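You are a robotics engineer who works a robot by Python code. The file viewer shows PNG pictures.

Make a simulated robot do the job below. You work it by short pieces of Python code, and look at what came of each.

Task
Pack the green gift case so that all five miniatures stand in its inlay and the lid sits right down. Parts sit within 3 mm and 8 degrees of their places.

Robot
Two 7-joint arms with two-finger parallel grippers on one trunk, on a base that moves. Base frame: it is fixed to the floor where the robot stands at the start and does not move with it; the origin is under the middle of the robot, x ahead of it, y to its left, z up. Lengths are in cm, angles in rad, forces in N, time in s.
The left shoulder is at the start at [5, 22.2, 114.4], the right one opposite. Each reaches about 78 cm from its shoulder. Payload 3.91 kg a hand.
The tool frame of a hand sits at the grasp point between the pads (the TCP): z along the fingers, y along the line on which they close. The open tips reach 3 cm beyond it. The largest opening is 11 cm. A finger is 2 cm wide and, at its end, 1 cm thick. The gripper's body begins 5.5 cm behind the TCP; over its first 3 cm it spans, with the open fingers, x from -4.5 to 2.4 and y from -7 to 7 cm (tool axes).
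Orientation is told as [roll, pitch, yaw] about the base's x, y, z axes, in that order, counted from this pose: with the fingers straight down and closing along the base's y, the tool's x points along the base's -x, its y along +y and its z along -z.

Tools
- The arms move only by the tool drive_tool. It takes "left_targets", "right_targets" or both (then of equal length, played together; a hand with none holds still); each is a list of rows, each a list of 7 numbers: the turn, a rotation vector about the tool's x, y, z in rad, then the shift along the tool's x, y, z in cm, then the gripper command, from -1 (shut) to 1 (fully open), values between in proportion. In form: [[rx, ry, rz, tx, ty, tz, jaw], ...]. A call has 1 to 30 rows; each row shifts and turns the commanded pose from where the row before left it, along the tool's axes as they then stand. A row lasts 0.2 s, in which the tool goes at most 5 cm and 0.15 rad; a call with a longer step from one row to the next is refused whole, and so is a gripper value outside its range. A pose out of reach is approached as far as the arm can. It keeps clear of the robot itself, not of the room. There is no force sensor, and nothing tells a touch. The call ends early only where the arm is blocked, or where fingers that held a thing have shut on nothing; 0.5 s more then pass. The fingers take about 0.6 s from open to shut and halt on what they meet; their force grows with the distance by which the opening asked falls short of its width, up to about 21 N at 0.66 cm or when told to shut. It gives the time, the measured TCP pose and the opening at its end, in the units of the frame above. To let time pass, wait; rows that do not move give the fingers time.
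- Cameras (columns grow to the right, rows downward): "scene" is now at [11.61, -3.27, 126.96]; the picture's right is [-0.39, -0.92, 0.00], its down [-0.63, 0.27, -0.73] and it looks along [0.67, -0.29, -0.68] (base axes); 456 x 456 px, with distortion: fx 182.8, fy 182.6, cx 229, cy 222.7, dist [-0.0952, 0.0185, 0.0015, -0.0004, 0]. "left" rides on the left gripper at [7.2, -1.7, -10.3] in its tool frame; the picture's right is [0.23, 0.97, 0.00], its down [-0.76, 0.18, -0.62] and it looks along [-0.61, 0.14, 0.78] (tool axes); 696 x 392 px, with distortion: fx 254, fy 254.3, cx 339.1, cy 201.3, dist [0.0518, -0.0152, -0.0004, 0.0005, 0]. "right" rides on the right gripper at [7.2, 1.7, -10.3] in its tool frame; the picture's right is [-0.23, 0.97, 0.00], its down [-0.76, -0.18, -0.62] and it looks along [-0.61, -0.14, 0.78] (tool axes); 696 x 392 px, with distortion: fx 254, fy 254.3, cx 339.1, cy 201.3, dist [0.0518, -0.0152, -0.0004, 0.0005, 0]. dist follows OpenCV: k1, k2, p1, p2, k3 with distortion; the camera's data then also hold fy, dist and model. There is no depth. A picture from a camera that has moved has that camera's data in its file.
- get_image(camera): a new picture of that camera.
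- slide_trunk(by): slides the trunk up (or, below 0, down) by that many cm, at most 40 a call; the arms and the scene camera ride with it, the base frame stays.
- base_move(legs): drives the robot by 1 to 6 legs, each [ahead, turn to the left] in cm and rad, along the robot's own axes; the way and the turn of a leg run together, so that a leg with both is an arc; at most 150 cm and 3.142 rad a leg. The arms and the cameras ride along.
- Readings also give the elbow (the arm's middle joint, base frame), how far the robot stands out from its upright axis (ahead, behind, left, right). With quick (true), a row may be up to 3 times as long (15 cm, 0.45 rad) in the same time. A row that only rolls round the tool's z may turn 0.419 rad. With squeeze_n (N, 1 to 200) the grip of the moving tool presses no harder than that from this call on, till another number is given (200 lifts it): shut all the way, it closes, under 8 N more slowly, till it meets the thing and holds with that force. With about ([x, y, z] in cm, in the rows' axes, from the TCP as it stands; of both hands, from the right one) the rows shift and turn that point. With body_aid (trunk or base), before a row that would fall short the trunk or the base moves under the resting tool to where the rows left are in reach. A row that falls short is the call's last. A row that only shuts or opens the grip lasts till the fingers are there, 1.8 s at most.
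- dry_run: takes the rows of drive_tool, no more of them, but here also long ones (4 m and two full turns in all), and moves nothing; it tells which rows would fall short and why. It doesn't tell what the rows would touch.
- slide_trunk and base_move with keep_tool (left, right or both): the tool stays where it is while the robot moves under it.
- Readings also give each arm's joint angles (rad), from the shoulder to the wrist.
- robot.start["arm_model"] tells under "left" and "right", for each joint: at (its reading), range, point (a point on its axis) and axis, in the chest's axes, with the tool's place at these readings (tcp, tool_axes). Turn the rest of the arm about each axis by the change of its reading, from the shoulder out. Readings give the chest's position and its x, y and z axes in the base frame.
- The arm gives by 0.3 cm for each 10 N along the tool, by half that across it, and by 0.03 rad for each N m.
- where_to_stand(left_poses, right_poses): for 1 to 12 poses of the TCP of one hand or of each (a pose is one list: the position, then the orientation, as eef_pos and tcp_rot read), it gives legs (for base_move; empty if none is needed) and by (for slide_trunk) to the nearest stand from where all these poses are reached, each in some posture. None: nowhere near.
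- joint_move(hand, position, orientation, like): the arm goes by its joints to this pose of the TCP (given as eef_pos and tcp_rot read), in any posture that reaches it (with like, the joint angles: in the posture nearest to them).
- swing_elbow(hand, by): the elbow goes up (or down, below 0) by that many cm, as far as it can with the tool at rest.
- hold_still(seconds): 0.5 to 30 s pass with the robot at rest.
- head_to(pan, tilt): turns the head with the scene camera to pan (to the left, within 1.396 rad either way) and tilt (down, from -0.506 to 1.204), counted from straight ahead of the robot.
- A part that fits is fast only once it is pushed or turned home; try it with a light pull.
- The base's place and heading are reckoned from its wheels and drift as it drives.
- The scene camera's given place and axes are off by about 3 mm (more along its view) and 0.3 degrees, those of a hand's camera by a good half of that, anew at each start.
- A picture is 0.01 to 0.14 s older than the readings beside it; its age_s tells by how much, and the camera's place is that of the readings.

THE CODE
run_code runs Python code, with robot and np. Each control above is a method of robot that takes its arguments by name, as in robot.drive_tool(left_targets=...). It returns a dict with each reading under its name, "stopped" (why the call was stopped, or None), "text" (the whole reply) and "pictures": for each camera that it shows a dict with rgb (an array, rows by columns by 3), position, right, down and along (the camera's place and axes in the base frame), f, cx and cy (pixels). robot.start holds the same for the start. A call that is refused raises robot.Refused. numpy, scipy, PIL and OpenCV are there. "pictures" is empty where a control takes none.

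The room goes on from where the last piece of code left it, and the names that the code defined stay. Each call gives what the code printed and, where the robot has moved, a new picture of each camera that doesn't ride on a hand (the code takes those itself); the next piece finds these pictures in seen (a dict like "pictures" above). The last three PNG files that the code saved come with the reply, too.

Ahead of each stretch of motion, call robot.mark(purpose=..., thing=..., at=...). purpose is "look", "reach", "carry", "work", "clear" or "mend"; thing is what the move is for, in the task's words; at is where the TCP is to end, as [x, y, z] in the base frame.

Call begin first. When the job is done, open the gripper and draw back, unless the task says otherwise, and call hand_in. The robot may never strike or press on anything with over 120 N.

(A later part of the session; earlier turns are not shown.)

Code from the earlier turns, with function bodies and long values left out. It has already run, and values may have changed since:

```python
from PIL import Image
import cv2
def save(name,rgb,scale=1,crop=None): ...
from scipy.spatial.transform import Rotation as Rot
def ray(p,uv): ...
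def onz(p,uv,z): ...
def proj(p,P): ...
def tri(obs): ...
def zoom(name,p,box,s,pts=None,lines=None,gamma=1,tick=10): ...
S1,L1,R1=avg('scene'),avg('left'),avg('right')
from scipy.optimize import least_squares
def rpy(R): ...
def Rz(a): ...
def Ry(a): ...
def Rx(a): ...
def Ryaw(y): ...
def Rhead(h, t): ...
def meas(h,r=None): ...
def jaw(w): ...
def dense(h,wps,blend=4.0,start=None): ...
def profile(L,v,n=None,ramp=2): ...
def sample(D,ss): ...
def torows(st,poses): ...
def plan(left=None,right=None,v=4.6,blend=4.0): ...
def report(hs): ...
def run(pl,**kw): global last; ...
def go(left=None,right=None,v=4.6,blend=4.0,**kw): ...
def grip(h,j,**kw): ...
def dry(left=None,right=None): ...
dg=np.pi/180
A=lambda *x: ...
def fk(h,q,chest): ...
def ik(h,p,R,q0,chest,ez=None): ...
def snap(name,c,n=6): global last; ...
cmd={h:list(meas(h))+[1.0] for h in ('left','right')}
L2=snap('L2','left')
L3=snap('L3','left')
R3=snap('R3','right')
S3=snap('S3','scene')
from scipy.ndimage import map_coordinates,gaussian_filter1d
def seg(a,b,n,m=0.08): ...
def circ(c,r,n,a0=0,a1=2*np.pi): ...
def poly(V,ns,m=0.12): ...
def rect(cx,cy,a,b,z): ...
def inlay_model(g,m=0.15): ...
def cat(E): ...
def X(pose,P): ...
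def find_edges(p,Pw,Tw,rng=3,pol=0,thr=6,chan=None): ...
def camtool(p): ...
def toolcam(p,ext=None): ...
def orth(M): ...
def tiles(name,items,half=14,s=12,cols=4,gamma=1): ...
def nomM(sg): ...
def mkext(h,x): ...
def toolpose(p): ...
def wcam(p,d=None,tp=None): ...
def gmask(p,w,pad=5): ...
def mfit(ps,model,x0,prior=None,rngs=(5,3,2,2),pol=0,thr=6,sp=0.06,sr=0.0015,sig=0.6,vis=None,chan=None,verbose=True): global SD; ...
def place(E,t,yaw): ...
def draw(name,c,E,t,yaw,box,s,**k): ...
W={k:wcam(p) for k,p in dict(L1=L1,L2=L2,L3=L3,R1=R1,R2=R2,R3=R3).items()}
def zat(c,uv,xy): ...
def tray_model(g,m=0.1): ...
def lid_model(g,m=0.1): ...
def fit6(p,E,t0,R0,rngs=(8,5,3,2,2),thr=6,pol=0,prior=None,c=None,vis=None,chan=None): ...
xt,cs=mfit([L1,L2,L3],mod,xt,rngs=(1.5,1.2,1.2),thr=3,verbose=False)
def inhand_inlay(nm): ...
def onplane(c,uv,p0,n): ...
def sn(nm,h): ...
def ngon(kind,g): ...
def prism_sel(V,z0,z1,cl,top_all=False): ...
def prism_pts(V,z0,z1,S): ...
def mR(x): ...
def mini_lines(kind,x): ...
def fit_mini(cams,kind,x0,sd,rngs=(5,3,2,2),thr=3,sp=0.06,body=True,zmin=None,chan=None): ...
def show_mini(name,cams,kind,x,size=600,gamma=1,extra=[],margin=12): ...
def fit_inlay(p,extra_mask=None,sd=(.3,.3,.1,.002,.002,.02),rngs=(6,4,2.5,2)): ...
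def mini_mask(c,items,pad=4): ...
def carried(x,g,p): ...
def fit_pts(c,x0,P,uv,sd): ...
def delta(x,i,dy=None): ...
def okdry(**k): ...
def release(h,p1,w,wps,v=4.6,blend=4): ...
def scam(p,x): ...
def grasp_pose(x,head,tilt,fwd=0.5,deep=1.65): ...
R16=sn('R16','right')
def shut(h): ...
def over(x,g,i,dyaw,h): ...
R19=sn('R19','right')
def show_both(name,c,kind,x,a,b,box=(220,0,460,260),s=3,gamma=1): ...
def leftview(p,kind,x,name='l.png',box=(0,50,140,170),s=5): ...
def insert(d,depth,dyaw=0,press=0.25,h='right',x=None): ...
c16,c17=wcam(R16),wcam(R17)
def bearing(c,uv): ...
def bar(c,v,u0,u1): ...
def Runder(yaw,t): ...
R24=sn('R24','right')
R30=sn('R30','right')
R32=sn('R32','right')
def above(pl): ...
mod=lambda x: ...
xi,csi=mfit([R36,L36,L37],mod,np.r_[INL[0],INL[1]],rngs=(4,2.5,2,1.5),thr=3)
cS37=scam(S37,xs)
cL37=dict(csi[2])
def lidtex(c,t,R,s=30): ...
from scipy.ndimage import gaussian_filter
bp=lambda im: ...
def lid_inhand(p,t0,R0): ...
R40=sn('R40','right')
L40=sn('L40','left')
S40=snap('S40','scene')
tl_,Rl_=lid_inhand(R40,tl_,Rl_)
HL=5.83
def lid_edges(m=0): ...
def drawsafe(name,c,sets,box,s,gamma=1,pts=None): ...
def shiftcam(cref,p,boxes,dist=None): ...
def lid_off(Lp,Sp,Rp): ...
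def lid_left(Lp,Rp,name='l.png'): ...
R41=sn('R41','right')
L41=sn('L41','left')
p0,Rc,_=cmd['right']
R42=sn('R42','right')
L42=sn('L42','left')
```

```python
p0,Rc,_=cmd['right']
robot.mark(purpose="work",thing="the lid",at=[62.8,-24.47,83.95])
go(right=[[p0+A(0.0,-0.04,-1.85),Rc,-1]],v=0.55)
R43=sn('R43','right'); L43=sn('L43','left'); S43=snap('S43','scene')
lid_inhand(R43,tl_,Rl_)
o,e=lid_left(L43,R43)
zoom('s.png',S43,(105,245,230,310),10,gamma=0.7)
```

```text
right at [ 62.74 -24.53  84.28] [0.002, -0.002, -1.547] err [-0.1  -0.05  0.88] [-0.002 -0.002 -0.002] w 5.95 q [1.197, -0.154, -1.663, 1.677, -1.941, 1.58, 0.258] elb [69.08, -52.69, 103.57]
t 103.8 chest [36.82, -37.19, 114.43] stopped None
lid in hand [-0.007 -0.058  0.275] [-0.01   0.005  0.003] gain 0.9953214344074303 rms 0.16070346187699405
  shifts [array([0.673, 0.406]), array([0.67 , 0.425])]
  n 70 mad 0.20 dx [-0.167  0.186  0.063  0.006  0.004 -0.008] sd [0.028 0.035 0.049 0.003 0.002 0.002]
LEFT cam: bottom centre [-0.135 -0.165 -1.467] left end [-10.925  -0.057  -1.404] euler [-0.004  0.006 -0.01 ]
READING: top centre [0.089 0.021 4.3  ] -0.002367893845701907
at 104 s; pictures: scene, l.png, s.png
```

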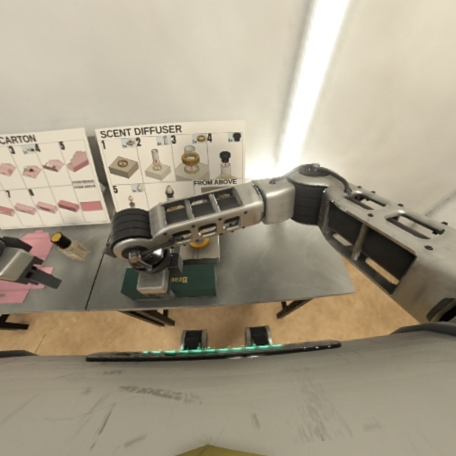

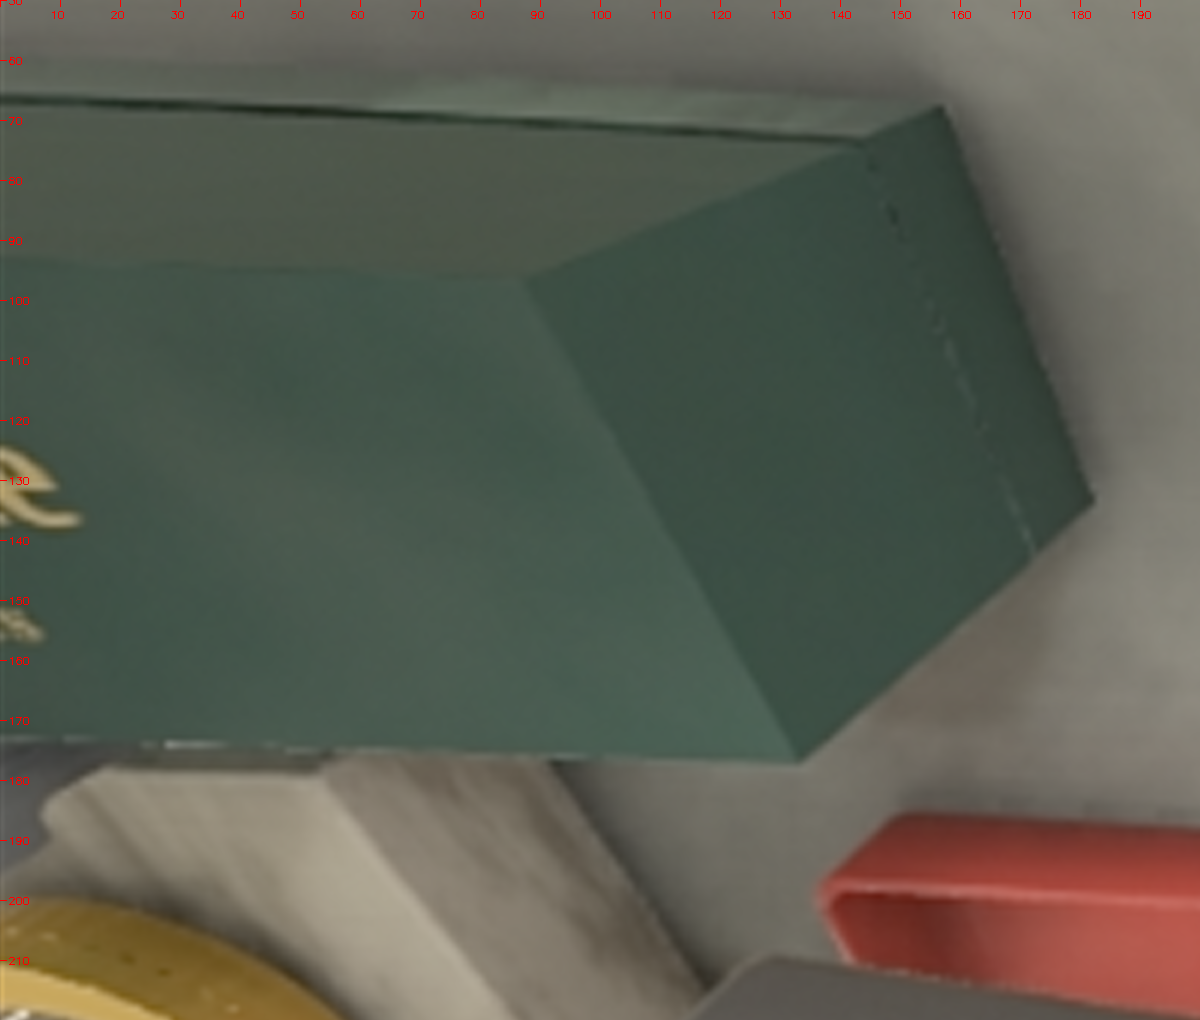

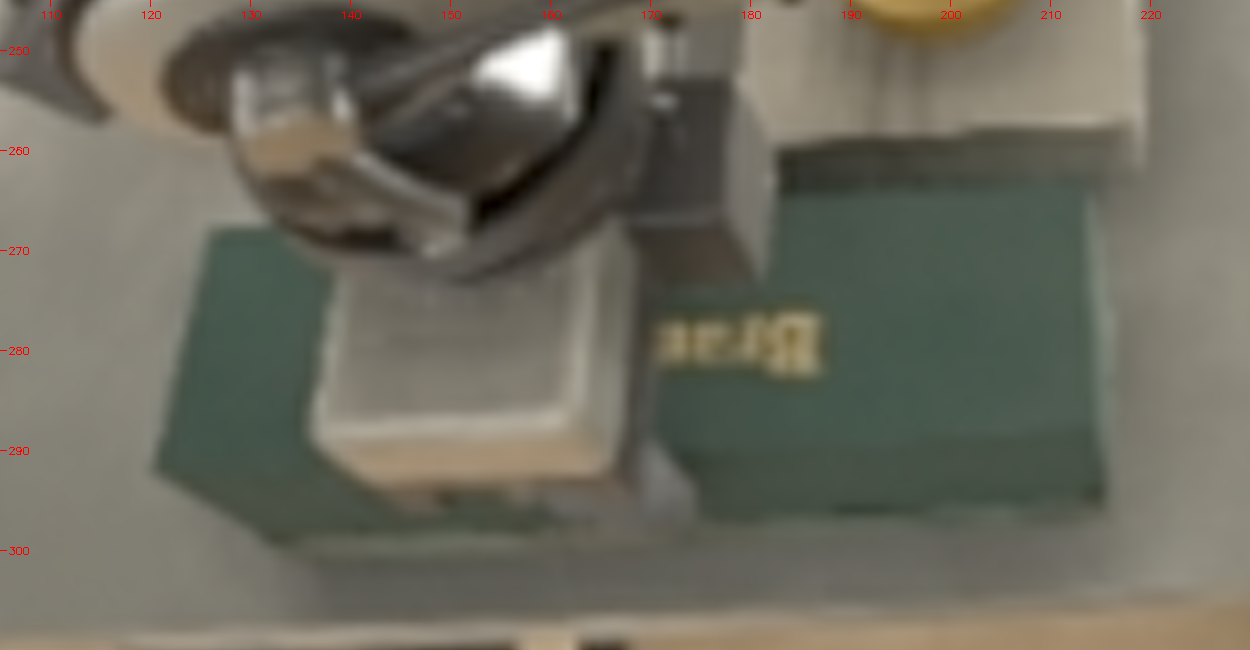

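```python
zoom('a.png',R24,(455,0,535,70),14,gamma=0.6)
zoom('b.png',R24,(140,80,220,150),14,gamma=0.6)
zoom('c.png',R32,(0,60,120,180),9,gamma=0.6)
```

```text
at 104 s; pictures: a.png, b.png, c.png
```

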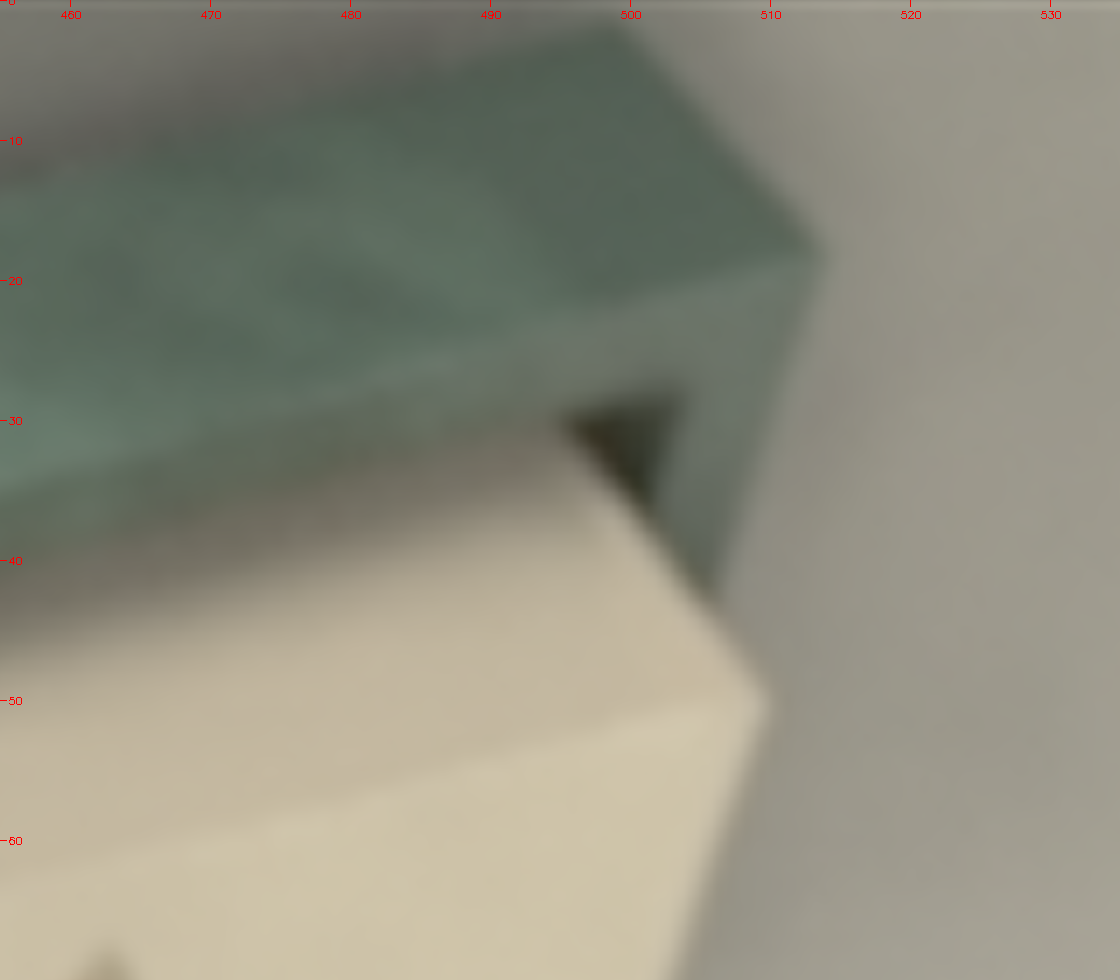

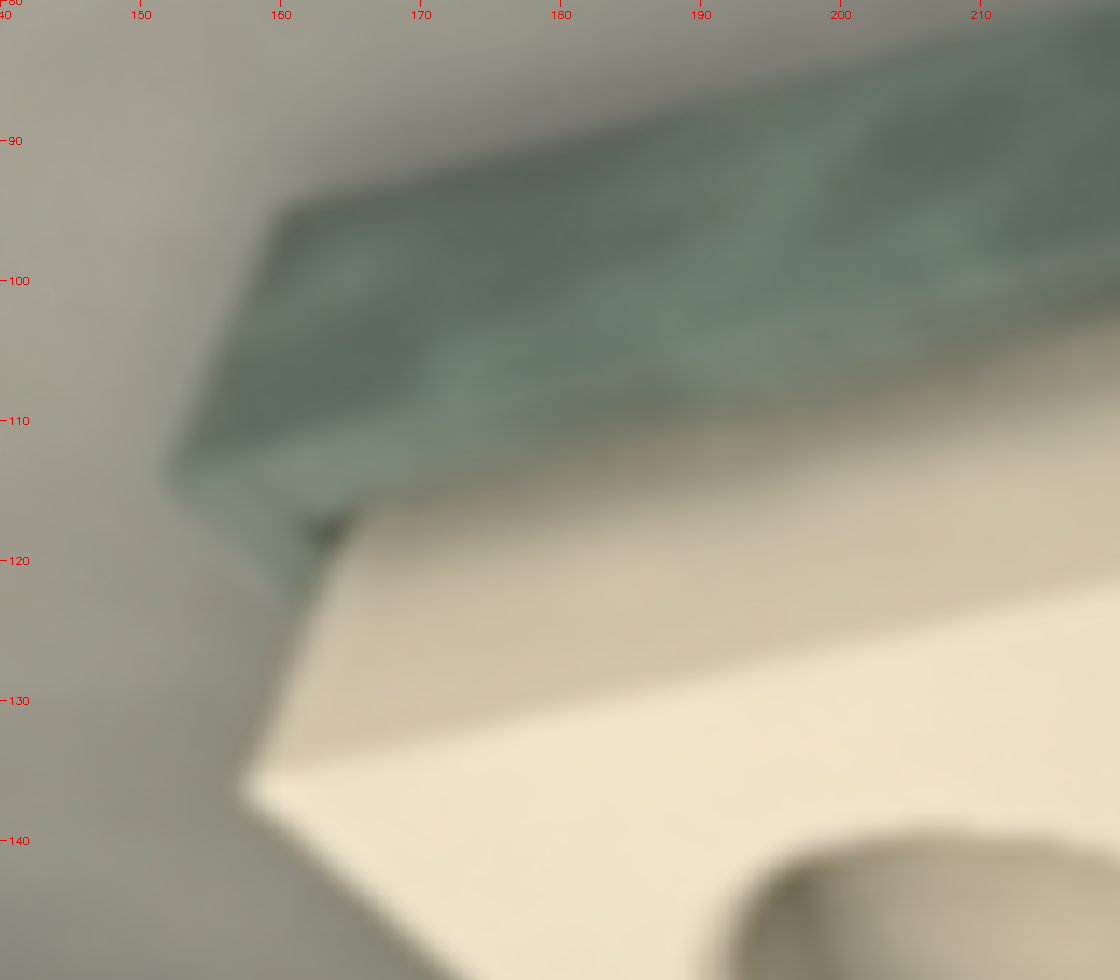

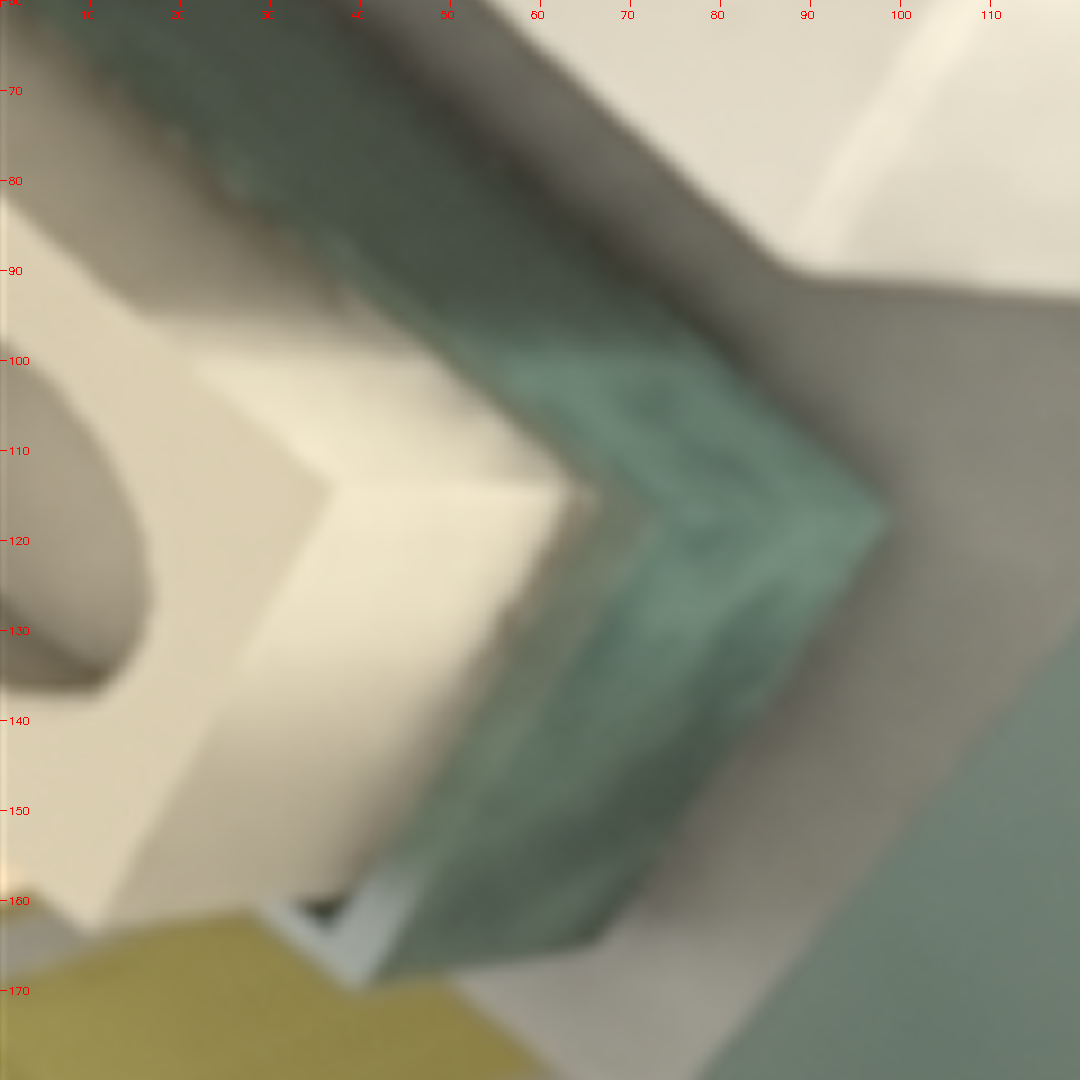

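```python
from scipy.optimize import brentq
def zlen(c,u1,u2,L):
    z=brentq(lambda z:np.linalg.norm(onz(c,u1,z)-onz(c,u2,z))-L,70,86); return round(z,3),(onz(c,u1,z)+onz(c,u2,z))/2
c24=wcam(R24)
print('R24 inlay top',zlen(c24,(510.3,49.8),(156.8,136),20.41))
print('R24 rim',zlen(c24,(514.3,18),(151.6,114),21.58))
print('R24 bottom',zlen(c24,(499,1.5),(159.8,94.7),21.58))
print('L37 inlay',zlen(cL37,(125.5,84.3),(154,145.2),5.04),'rim',zlen(cL37,(143,72.5),(171.8,141.6),5.96),'bottom',zlen(cL37,(156.4,67),(181.8,133.2),5.96))
print('near-left rim',*tri([(c24,(514.3,18)),(cL37,(143,72.5))]),'bottom',*tri([(c24,(499,1.5)),(cL37,(156.4,67))]),'inlay',*tri([(c24,(510.3,49.8)),(cL37,(125.5,84.3))]))
c32=wcam(R32)
print('near-right rim',*tri([(c24,(151.6,114)),(c32,(40,170.5))]),'bottom',*tri([(c24,(159.8,94.7)),(c32,(66,165))]),'inlay',*tri([(c24,(156.8,136)),(c32,(10.5,164))]))
```

```text
R24 inlay top (79.747, array([ 60.303, -24.476,  79.747]))
R24 rim (78.069, array([ 59.823, -24.416,  78.069]))
R24 bottom (76.132, array([ 59.825, -24.43 ,  76.132]))
L37 inlay (79.622, array([ 62.46 , -14.292,  79.622])) rim (77.918, array([ 62.425, -13.776,  77.918])) bottom (76.073, array([ 62.381, -13.708,  76.073]))
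near-left rim [ 59.44  -13.692  78.173] [0.06, 0.06] bottom [ 59.439 -13.7    76.243] [0.08, 0.08] inlay [ 59.99  -14.289  79.765] [0.09, 0.09]
near-right rim [ 60.02  -35.242  78.101] [0.07, 0.07] bottom [ 60.033 -35.215  76.166] [0.03, 0.03] inlay [ 60.523 -34.698  79.714] [0.01, 0.01]
at 104 s; pictures: none, as the robot has not moved
```

```python
def prof(c,p0,p1,rng=10,n=40):
    P=np.linspace(p0,p1,n); uv=proj(c,P); t=uv[-1]-uv[0]; t/=np.linalg.norm(t); nn=A(-t[1],t[0])
    s=np.arange(-rng,rng,0.1); q=uv[:,None]+nn*s[None,:,None]
    im=np.asarray(c['rgb'],float); return s,np.stack([map_coordinates(im[...,k],[q[...,1],q[...,0]],order=3).mean(0) for k in range(3)],1),uv[n//2],nn
def strip(c,p0,p1,dvec,lo,hi,s=100,n=500):
    d=np.arange(lo,hi,1/s); P=np.linspace(p0,p1,n)[None]+d[:,None,None]*np.array(dvec)
    uv=proj(c,P.reshape(-1,3)).reshape(len(d),n,2).astype(np.float32)
    im=cv2.remap(np.asarray(c['rgb'],np.float32),uv[...,0],uv[...,1],cv2.INTER_CUBIC); im[:,-80:]=im.mean(1)[:,None]
    im=(255*(np.clip(im,0,255)/255)**0.6).astype(np.uint8).copy()
    for v in np.arange(np.ceil(lo*5)/5,hi,0.2):
        r=int(round((v-lo)*s)); cv2.line(im,(0,r),(10,r),(255,0,0),1); cv2.line(im,(n-10,r),(n,r),(255,0,0),1); cv2.putText(im,'%.1f'%v,(12,r+4),0,0.35,(255,0,0),1)
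    return im
mod=lambda x:place(tray_model(x[4:]),x[:3],x[3])
xt,cst=mfit([L1,L2,L3],mod,xt,rngs=(1.5,1.2,1.2),thr=3,verbose=False); print(xt)
Tw=lambda *v:xt[:3]+Rz(xt[3])@A(*v)
ims=[strip(cst[0],Tw(-xt[6]/2,-2,0),Tw(-xt[6]/2,2,0),(0,0,-1),-1.2,2.4,200,400),strip(cst[1],Tw(-xt[6]/2,-2,0),Tw(-xt[6]/2,2,0),(0,0,-1),-1.2,2.4,200,400),strip(cst[2],Tw(-9,xt[7]/2,0),Tw(-2,xt[7]/2,0),(0,0,-1),-1.2,2.4,200,400)]
save('a.png',np.hstack(ims))
ims=[strip(c_,A(57.8,-20,75.9),A(57.95,-28,75.9),(1,0,0),-1.5,1.5,200,280) for c_ in (c24,wcam(R19),wcam(R30),cst[0],cL37)]
save('b.png',np.hstack(ims))
```

```text
[ 62.688 -24.426  77.854  -1.552  21.782   5.986  20.655   5.215]
at 104 s; pictures: a.png, b.png
```

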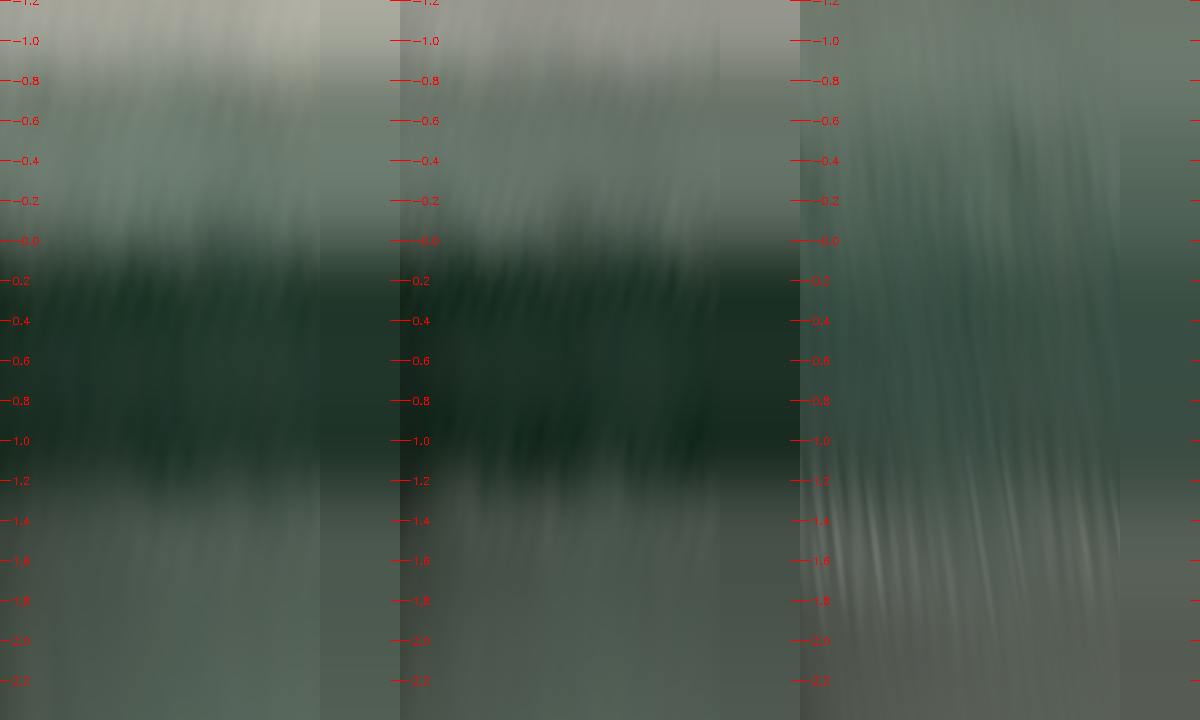

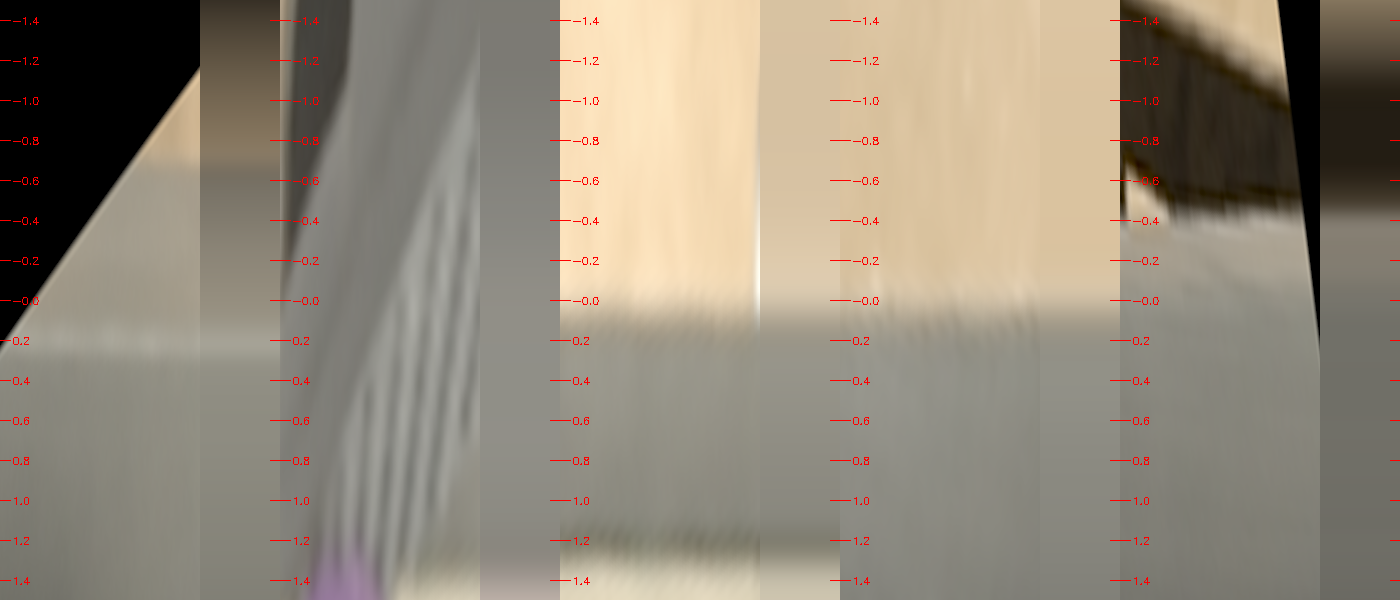

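```python
p0,Rc,_=cmd['right']
go(right=[[p0+A(-0.05,0,-0.75),Rc,-1]],v=0.4)
R44=sn('R44','right'); L44=sn('L44','left')
lid_inhand(R44,tl_,Rl_)
o,e=lid_left(L44,R44)
ims=[]
for p in (L43,L44):
    zoom('/tmp/z.bmp',p,(115,55,190,155),9,gamma=0.6); ims.append(np.array(Image.open('/tmp/z.bmp')))
save('a.png',np.hstack(ims))
```

```text
right at [ 62.74 -24.52  84.23] [0.003, 0.003, -1.544] err [-0.05 -0.04  1.58] [ 0.003 -0.003  0.001] w 5.97 q [1.196, -0.152, -1.663, 1.676, -1.943, 1.576, 0.255] elb [68.91, -52.89, 103.68]
t 104.8 chest [36.78, -37.28, 114.42] stopped None
lid in hand [-0.002 -0.056  0.203] [-0.015  0.002  0.005] gain 1.011990410112478 rms 0.15643476803912948
  shifts [array([1.3 , 0.85]), array([1.271, 0.633])]
  n 71 mad 0.28 dx [-0.135  0.102  0.066  0.003  0.004 -0.013] sd [0.031 0.037 0.051 0.003 0.002 0.002]
LEFT cam: bottom centre [-0.069 -0.161 -1.492] left end [-10.858  -0.026  -1.463] euler [-0.004  0.003 -0.013]
READING: top centre [ 0.053 -0.007  4.271] 0.00011377151678471087
at 105 s; pictures: scene, l.png, a.png
```

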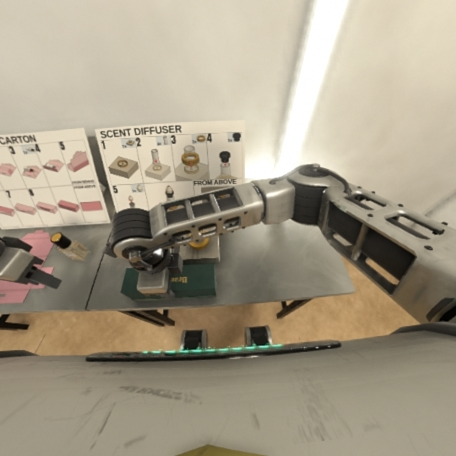

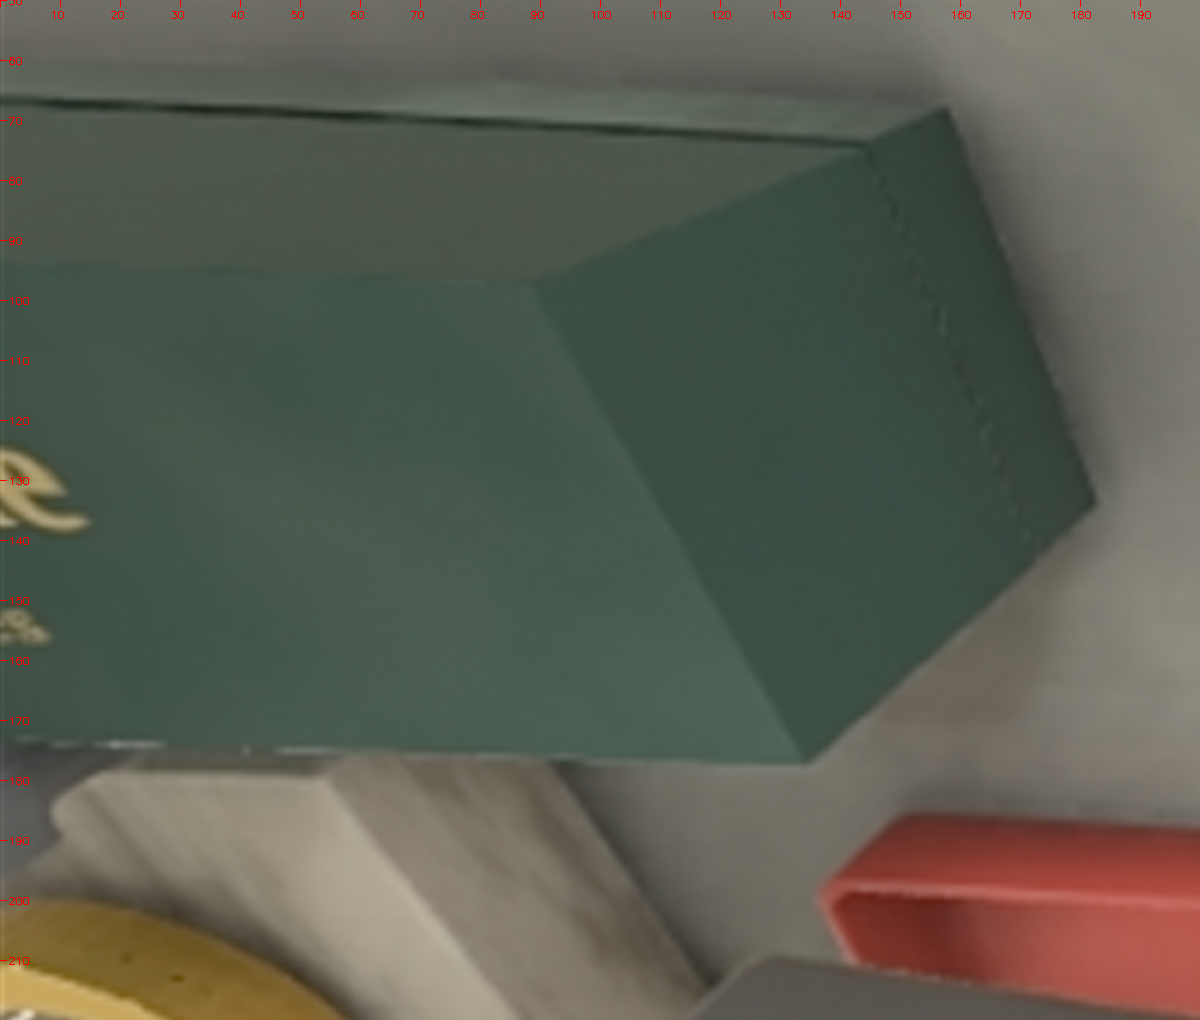

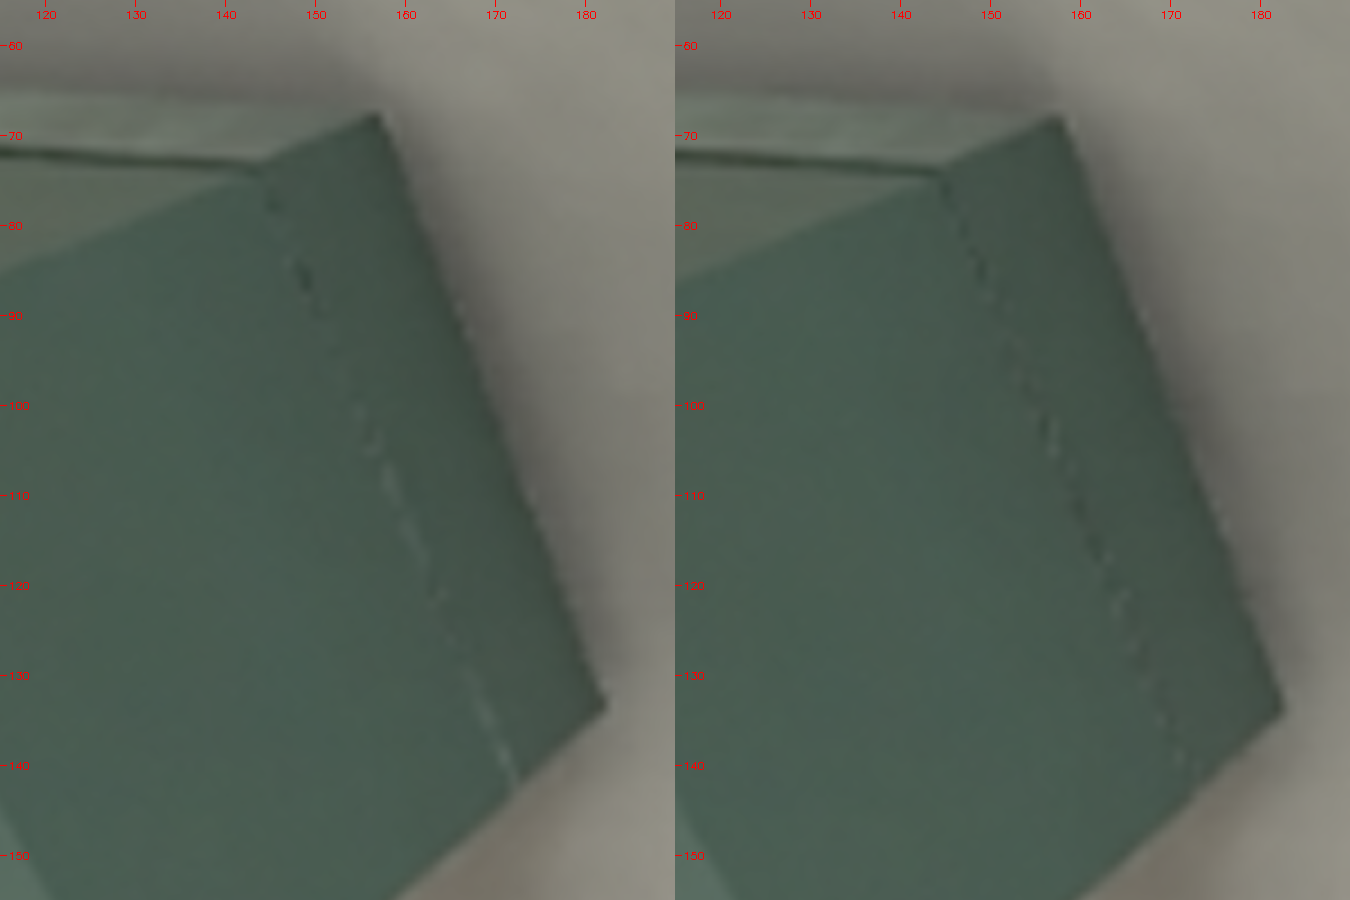

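```python
p0,Rc,_=cmd['right']
p1=A(p0[0],p0[1],84.2)
wr=[[p1+A(0,0,6),Rc,jaw(8)],[A(65,-42,91),Rhead(75*dg,8*dg),jaw(9)],[A(74,-52,87),Rhead(40*dg,20*dg),jaw(9)]]
assert okdry(right=wr)
robot.mark(purpose="clear",thing="the lid",at=[74,-52,87])
pl=[[p1,Rc,-1],[p1,Rc,jaw(8)],[p1,Rc,jaw(8)]]
st=cmd['right']; cmd['right']=pl[-1]; pl+=plan(right=wr,blend=5)['right']; cmd['right']=st
run({'right':pl})
R45=sn('R45','right'); L45=sn('L45','left'); S45=snap('S45','scene')
zoom('r.png',R45,(0,0,696,392),2,gamma=0.7,tick=20)
zoom('l.png',L45,(0,50,200,220),6,gamma=0.7)
zoom('s.png',S45,(80,110,380,330),4)
```

```text
every row is in reach
right at [ 74.1  -52.02  86.93] [0.004, 0.349, -2.446] err [ 0.1  -0.02 -0.07] [-0.003 -0.002 -0.004] w 8.97 q [1.03, 0.977, -1.347, 2.251, -2.135, 1.283, 0.578] elb [58.08, -82.47, 105.32]
t 108.5 chest [36.96, -37.12, 114.42] stopped None
at 108 s; pictures: scene, r.png, l.png, s.png
```

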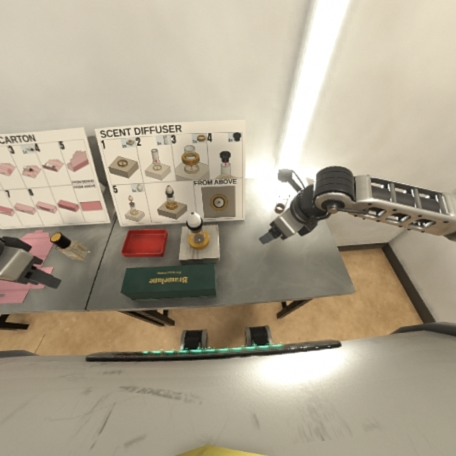

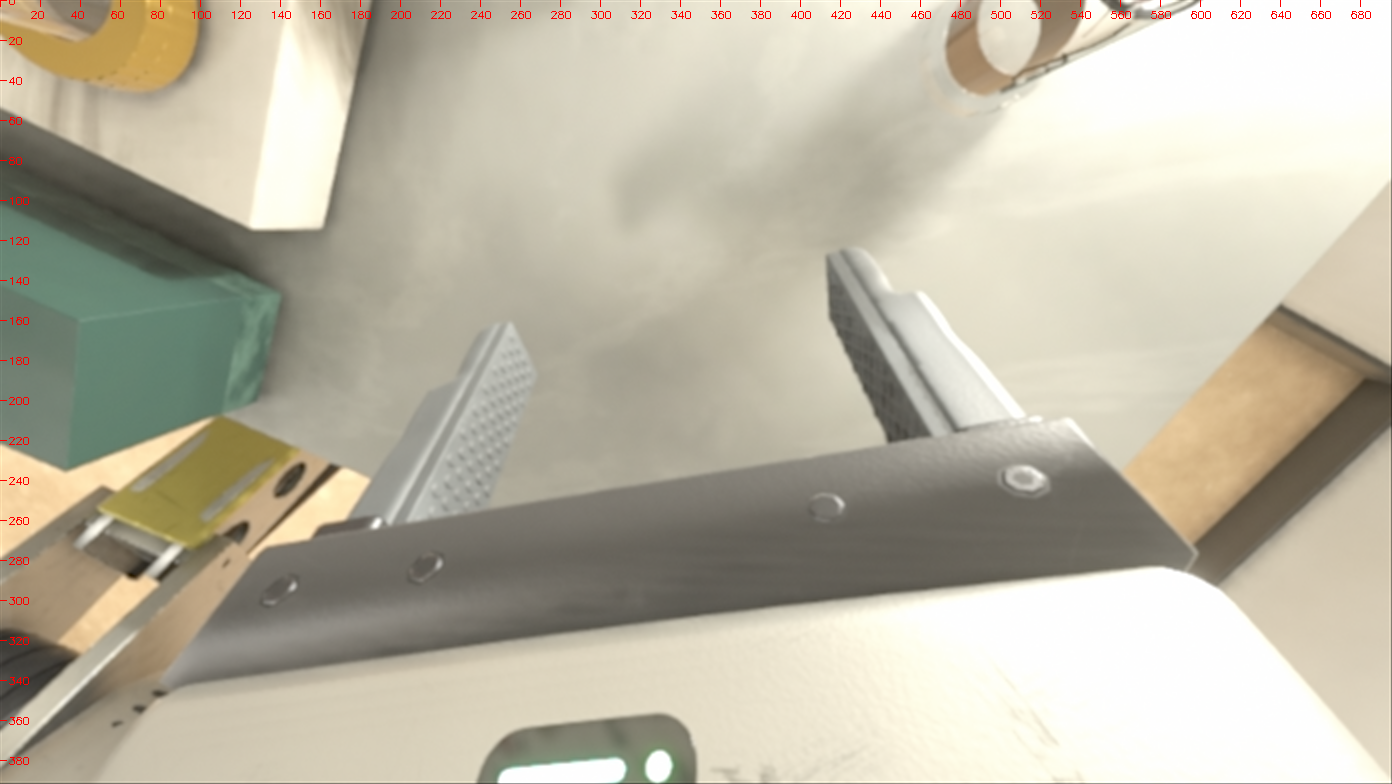

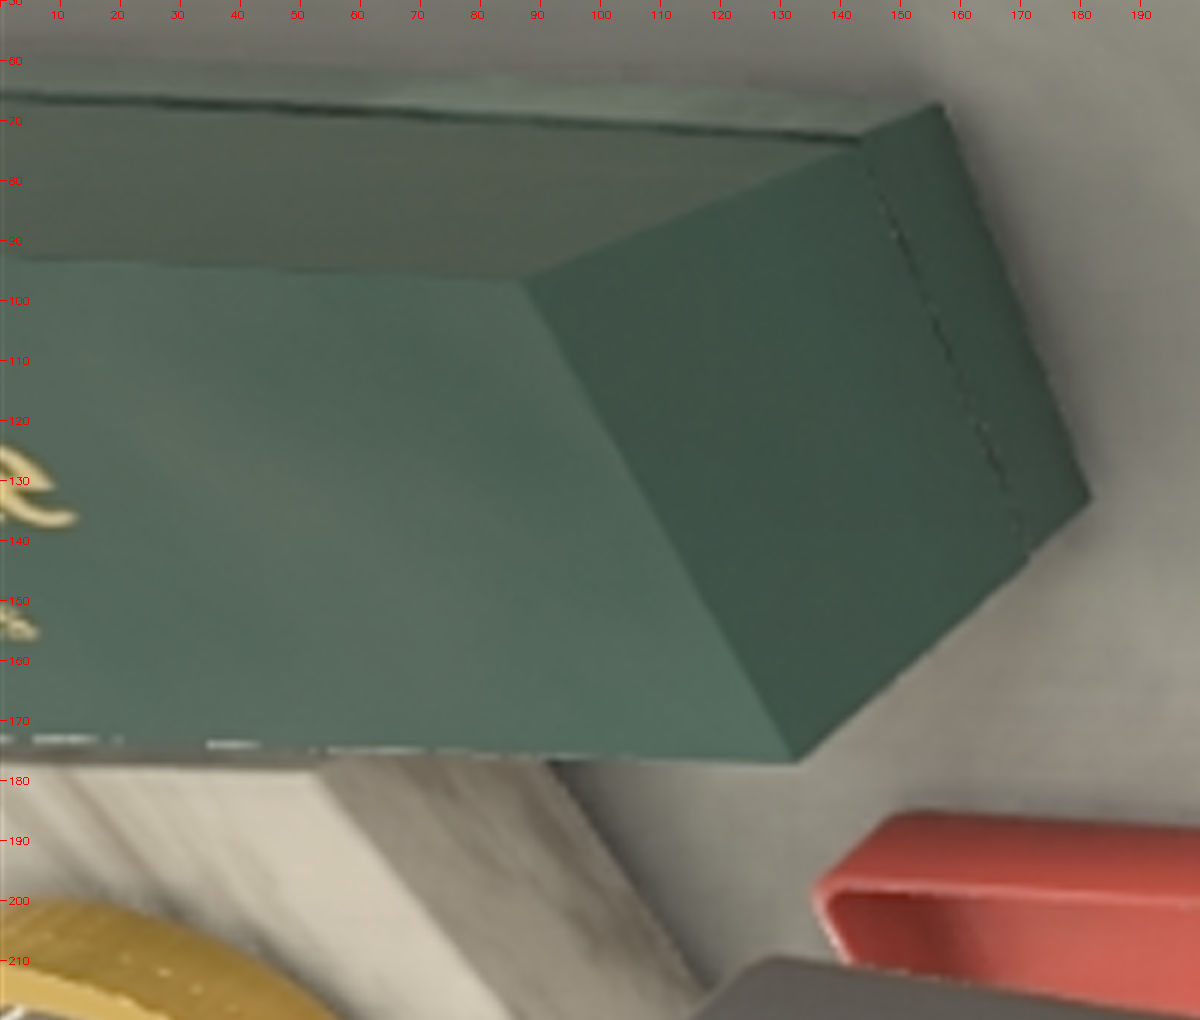

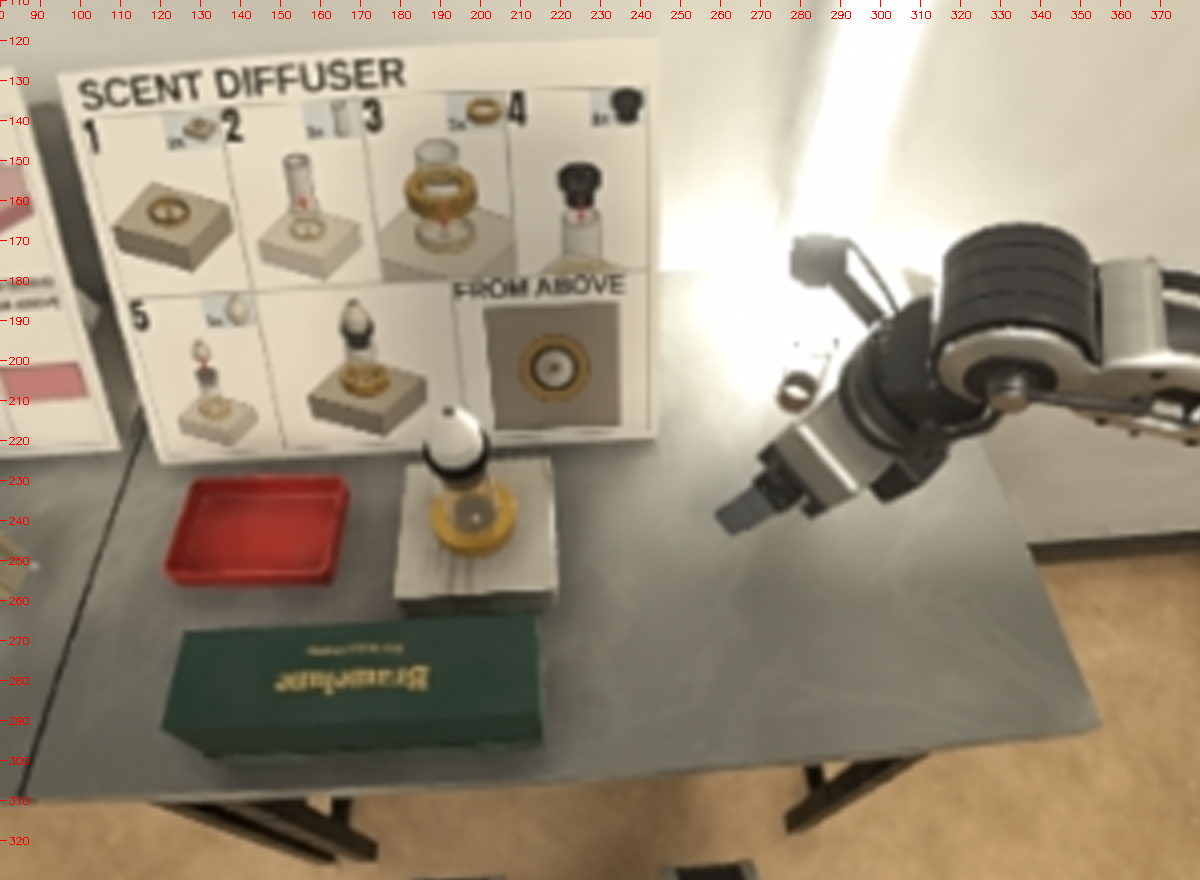

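```python
zoom('r.png',R45,(50,105,155,220),10,gamma=0.7)
ims=[]
for p in (S3,S45):
    zoom('/tmp/z.bmp',p,(30,170,330,310),4.5); ims.append(np.array(Image.open('/tmp/z.bmp')))
save('s.png',np.vstack(ims))
ims=[]
for p,bx in ((R3,(420,160,490,230)),(R16,(160,150,270,260))):
    zoom('/tmp/z.bmp',p,bx,6,gamma=1.3); ims.append(cv2.resize(np.array(Image.open('/tmp/z.bmp')),(600,600)))
save('g.png',np.hstack(ims))
# where would the crack seen in R32 lie in the early views?
def oncyl(c,uv,r=1.85):
    o,d=ray(c,uv); o2=o[:2]-A(87.55,-56.85); t=max(np.roots([d[:2]@d[:2],2*o2@d[:2],o2@o2-r*r]).real); return o+d*t
K=np.array([oncyl(c32,u) for u in ((528,167),(549,174),(567,176),(594,169))]); print(K,proj(W['R3'],K),proj(c16,K))
```

```text
[[ 87.712 -58.693  79.709]
 [ 87.686 -58.695  81.641]
 [ 87.872 -58.672  82.731]
 [ 88.488 -58.445  83.739]] [[438.853 194.721]
 [443.768 204.011]
 [446.999 210.834]
 [451.987 219.786]] [[250.664 189.505]
 [240.28  197.1  ]
 [233.14  199.386]
 [222.538 195.026]]
at 108 s; pictures: r.png, s.png, g.png
```

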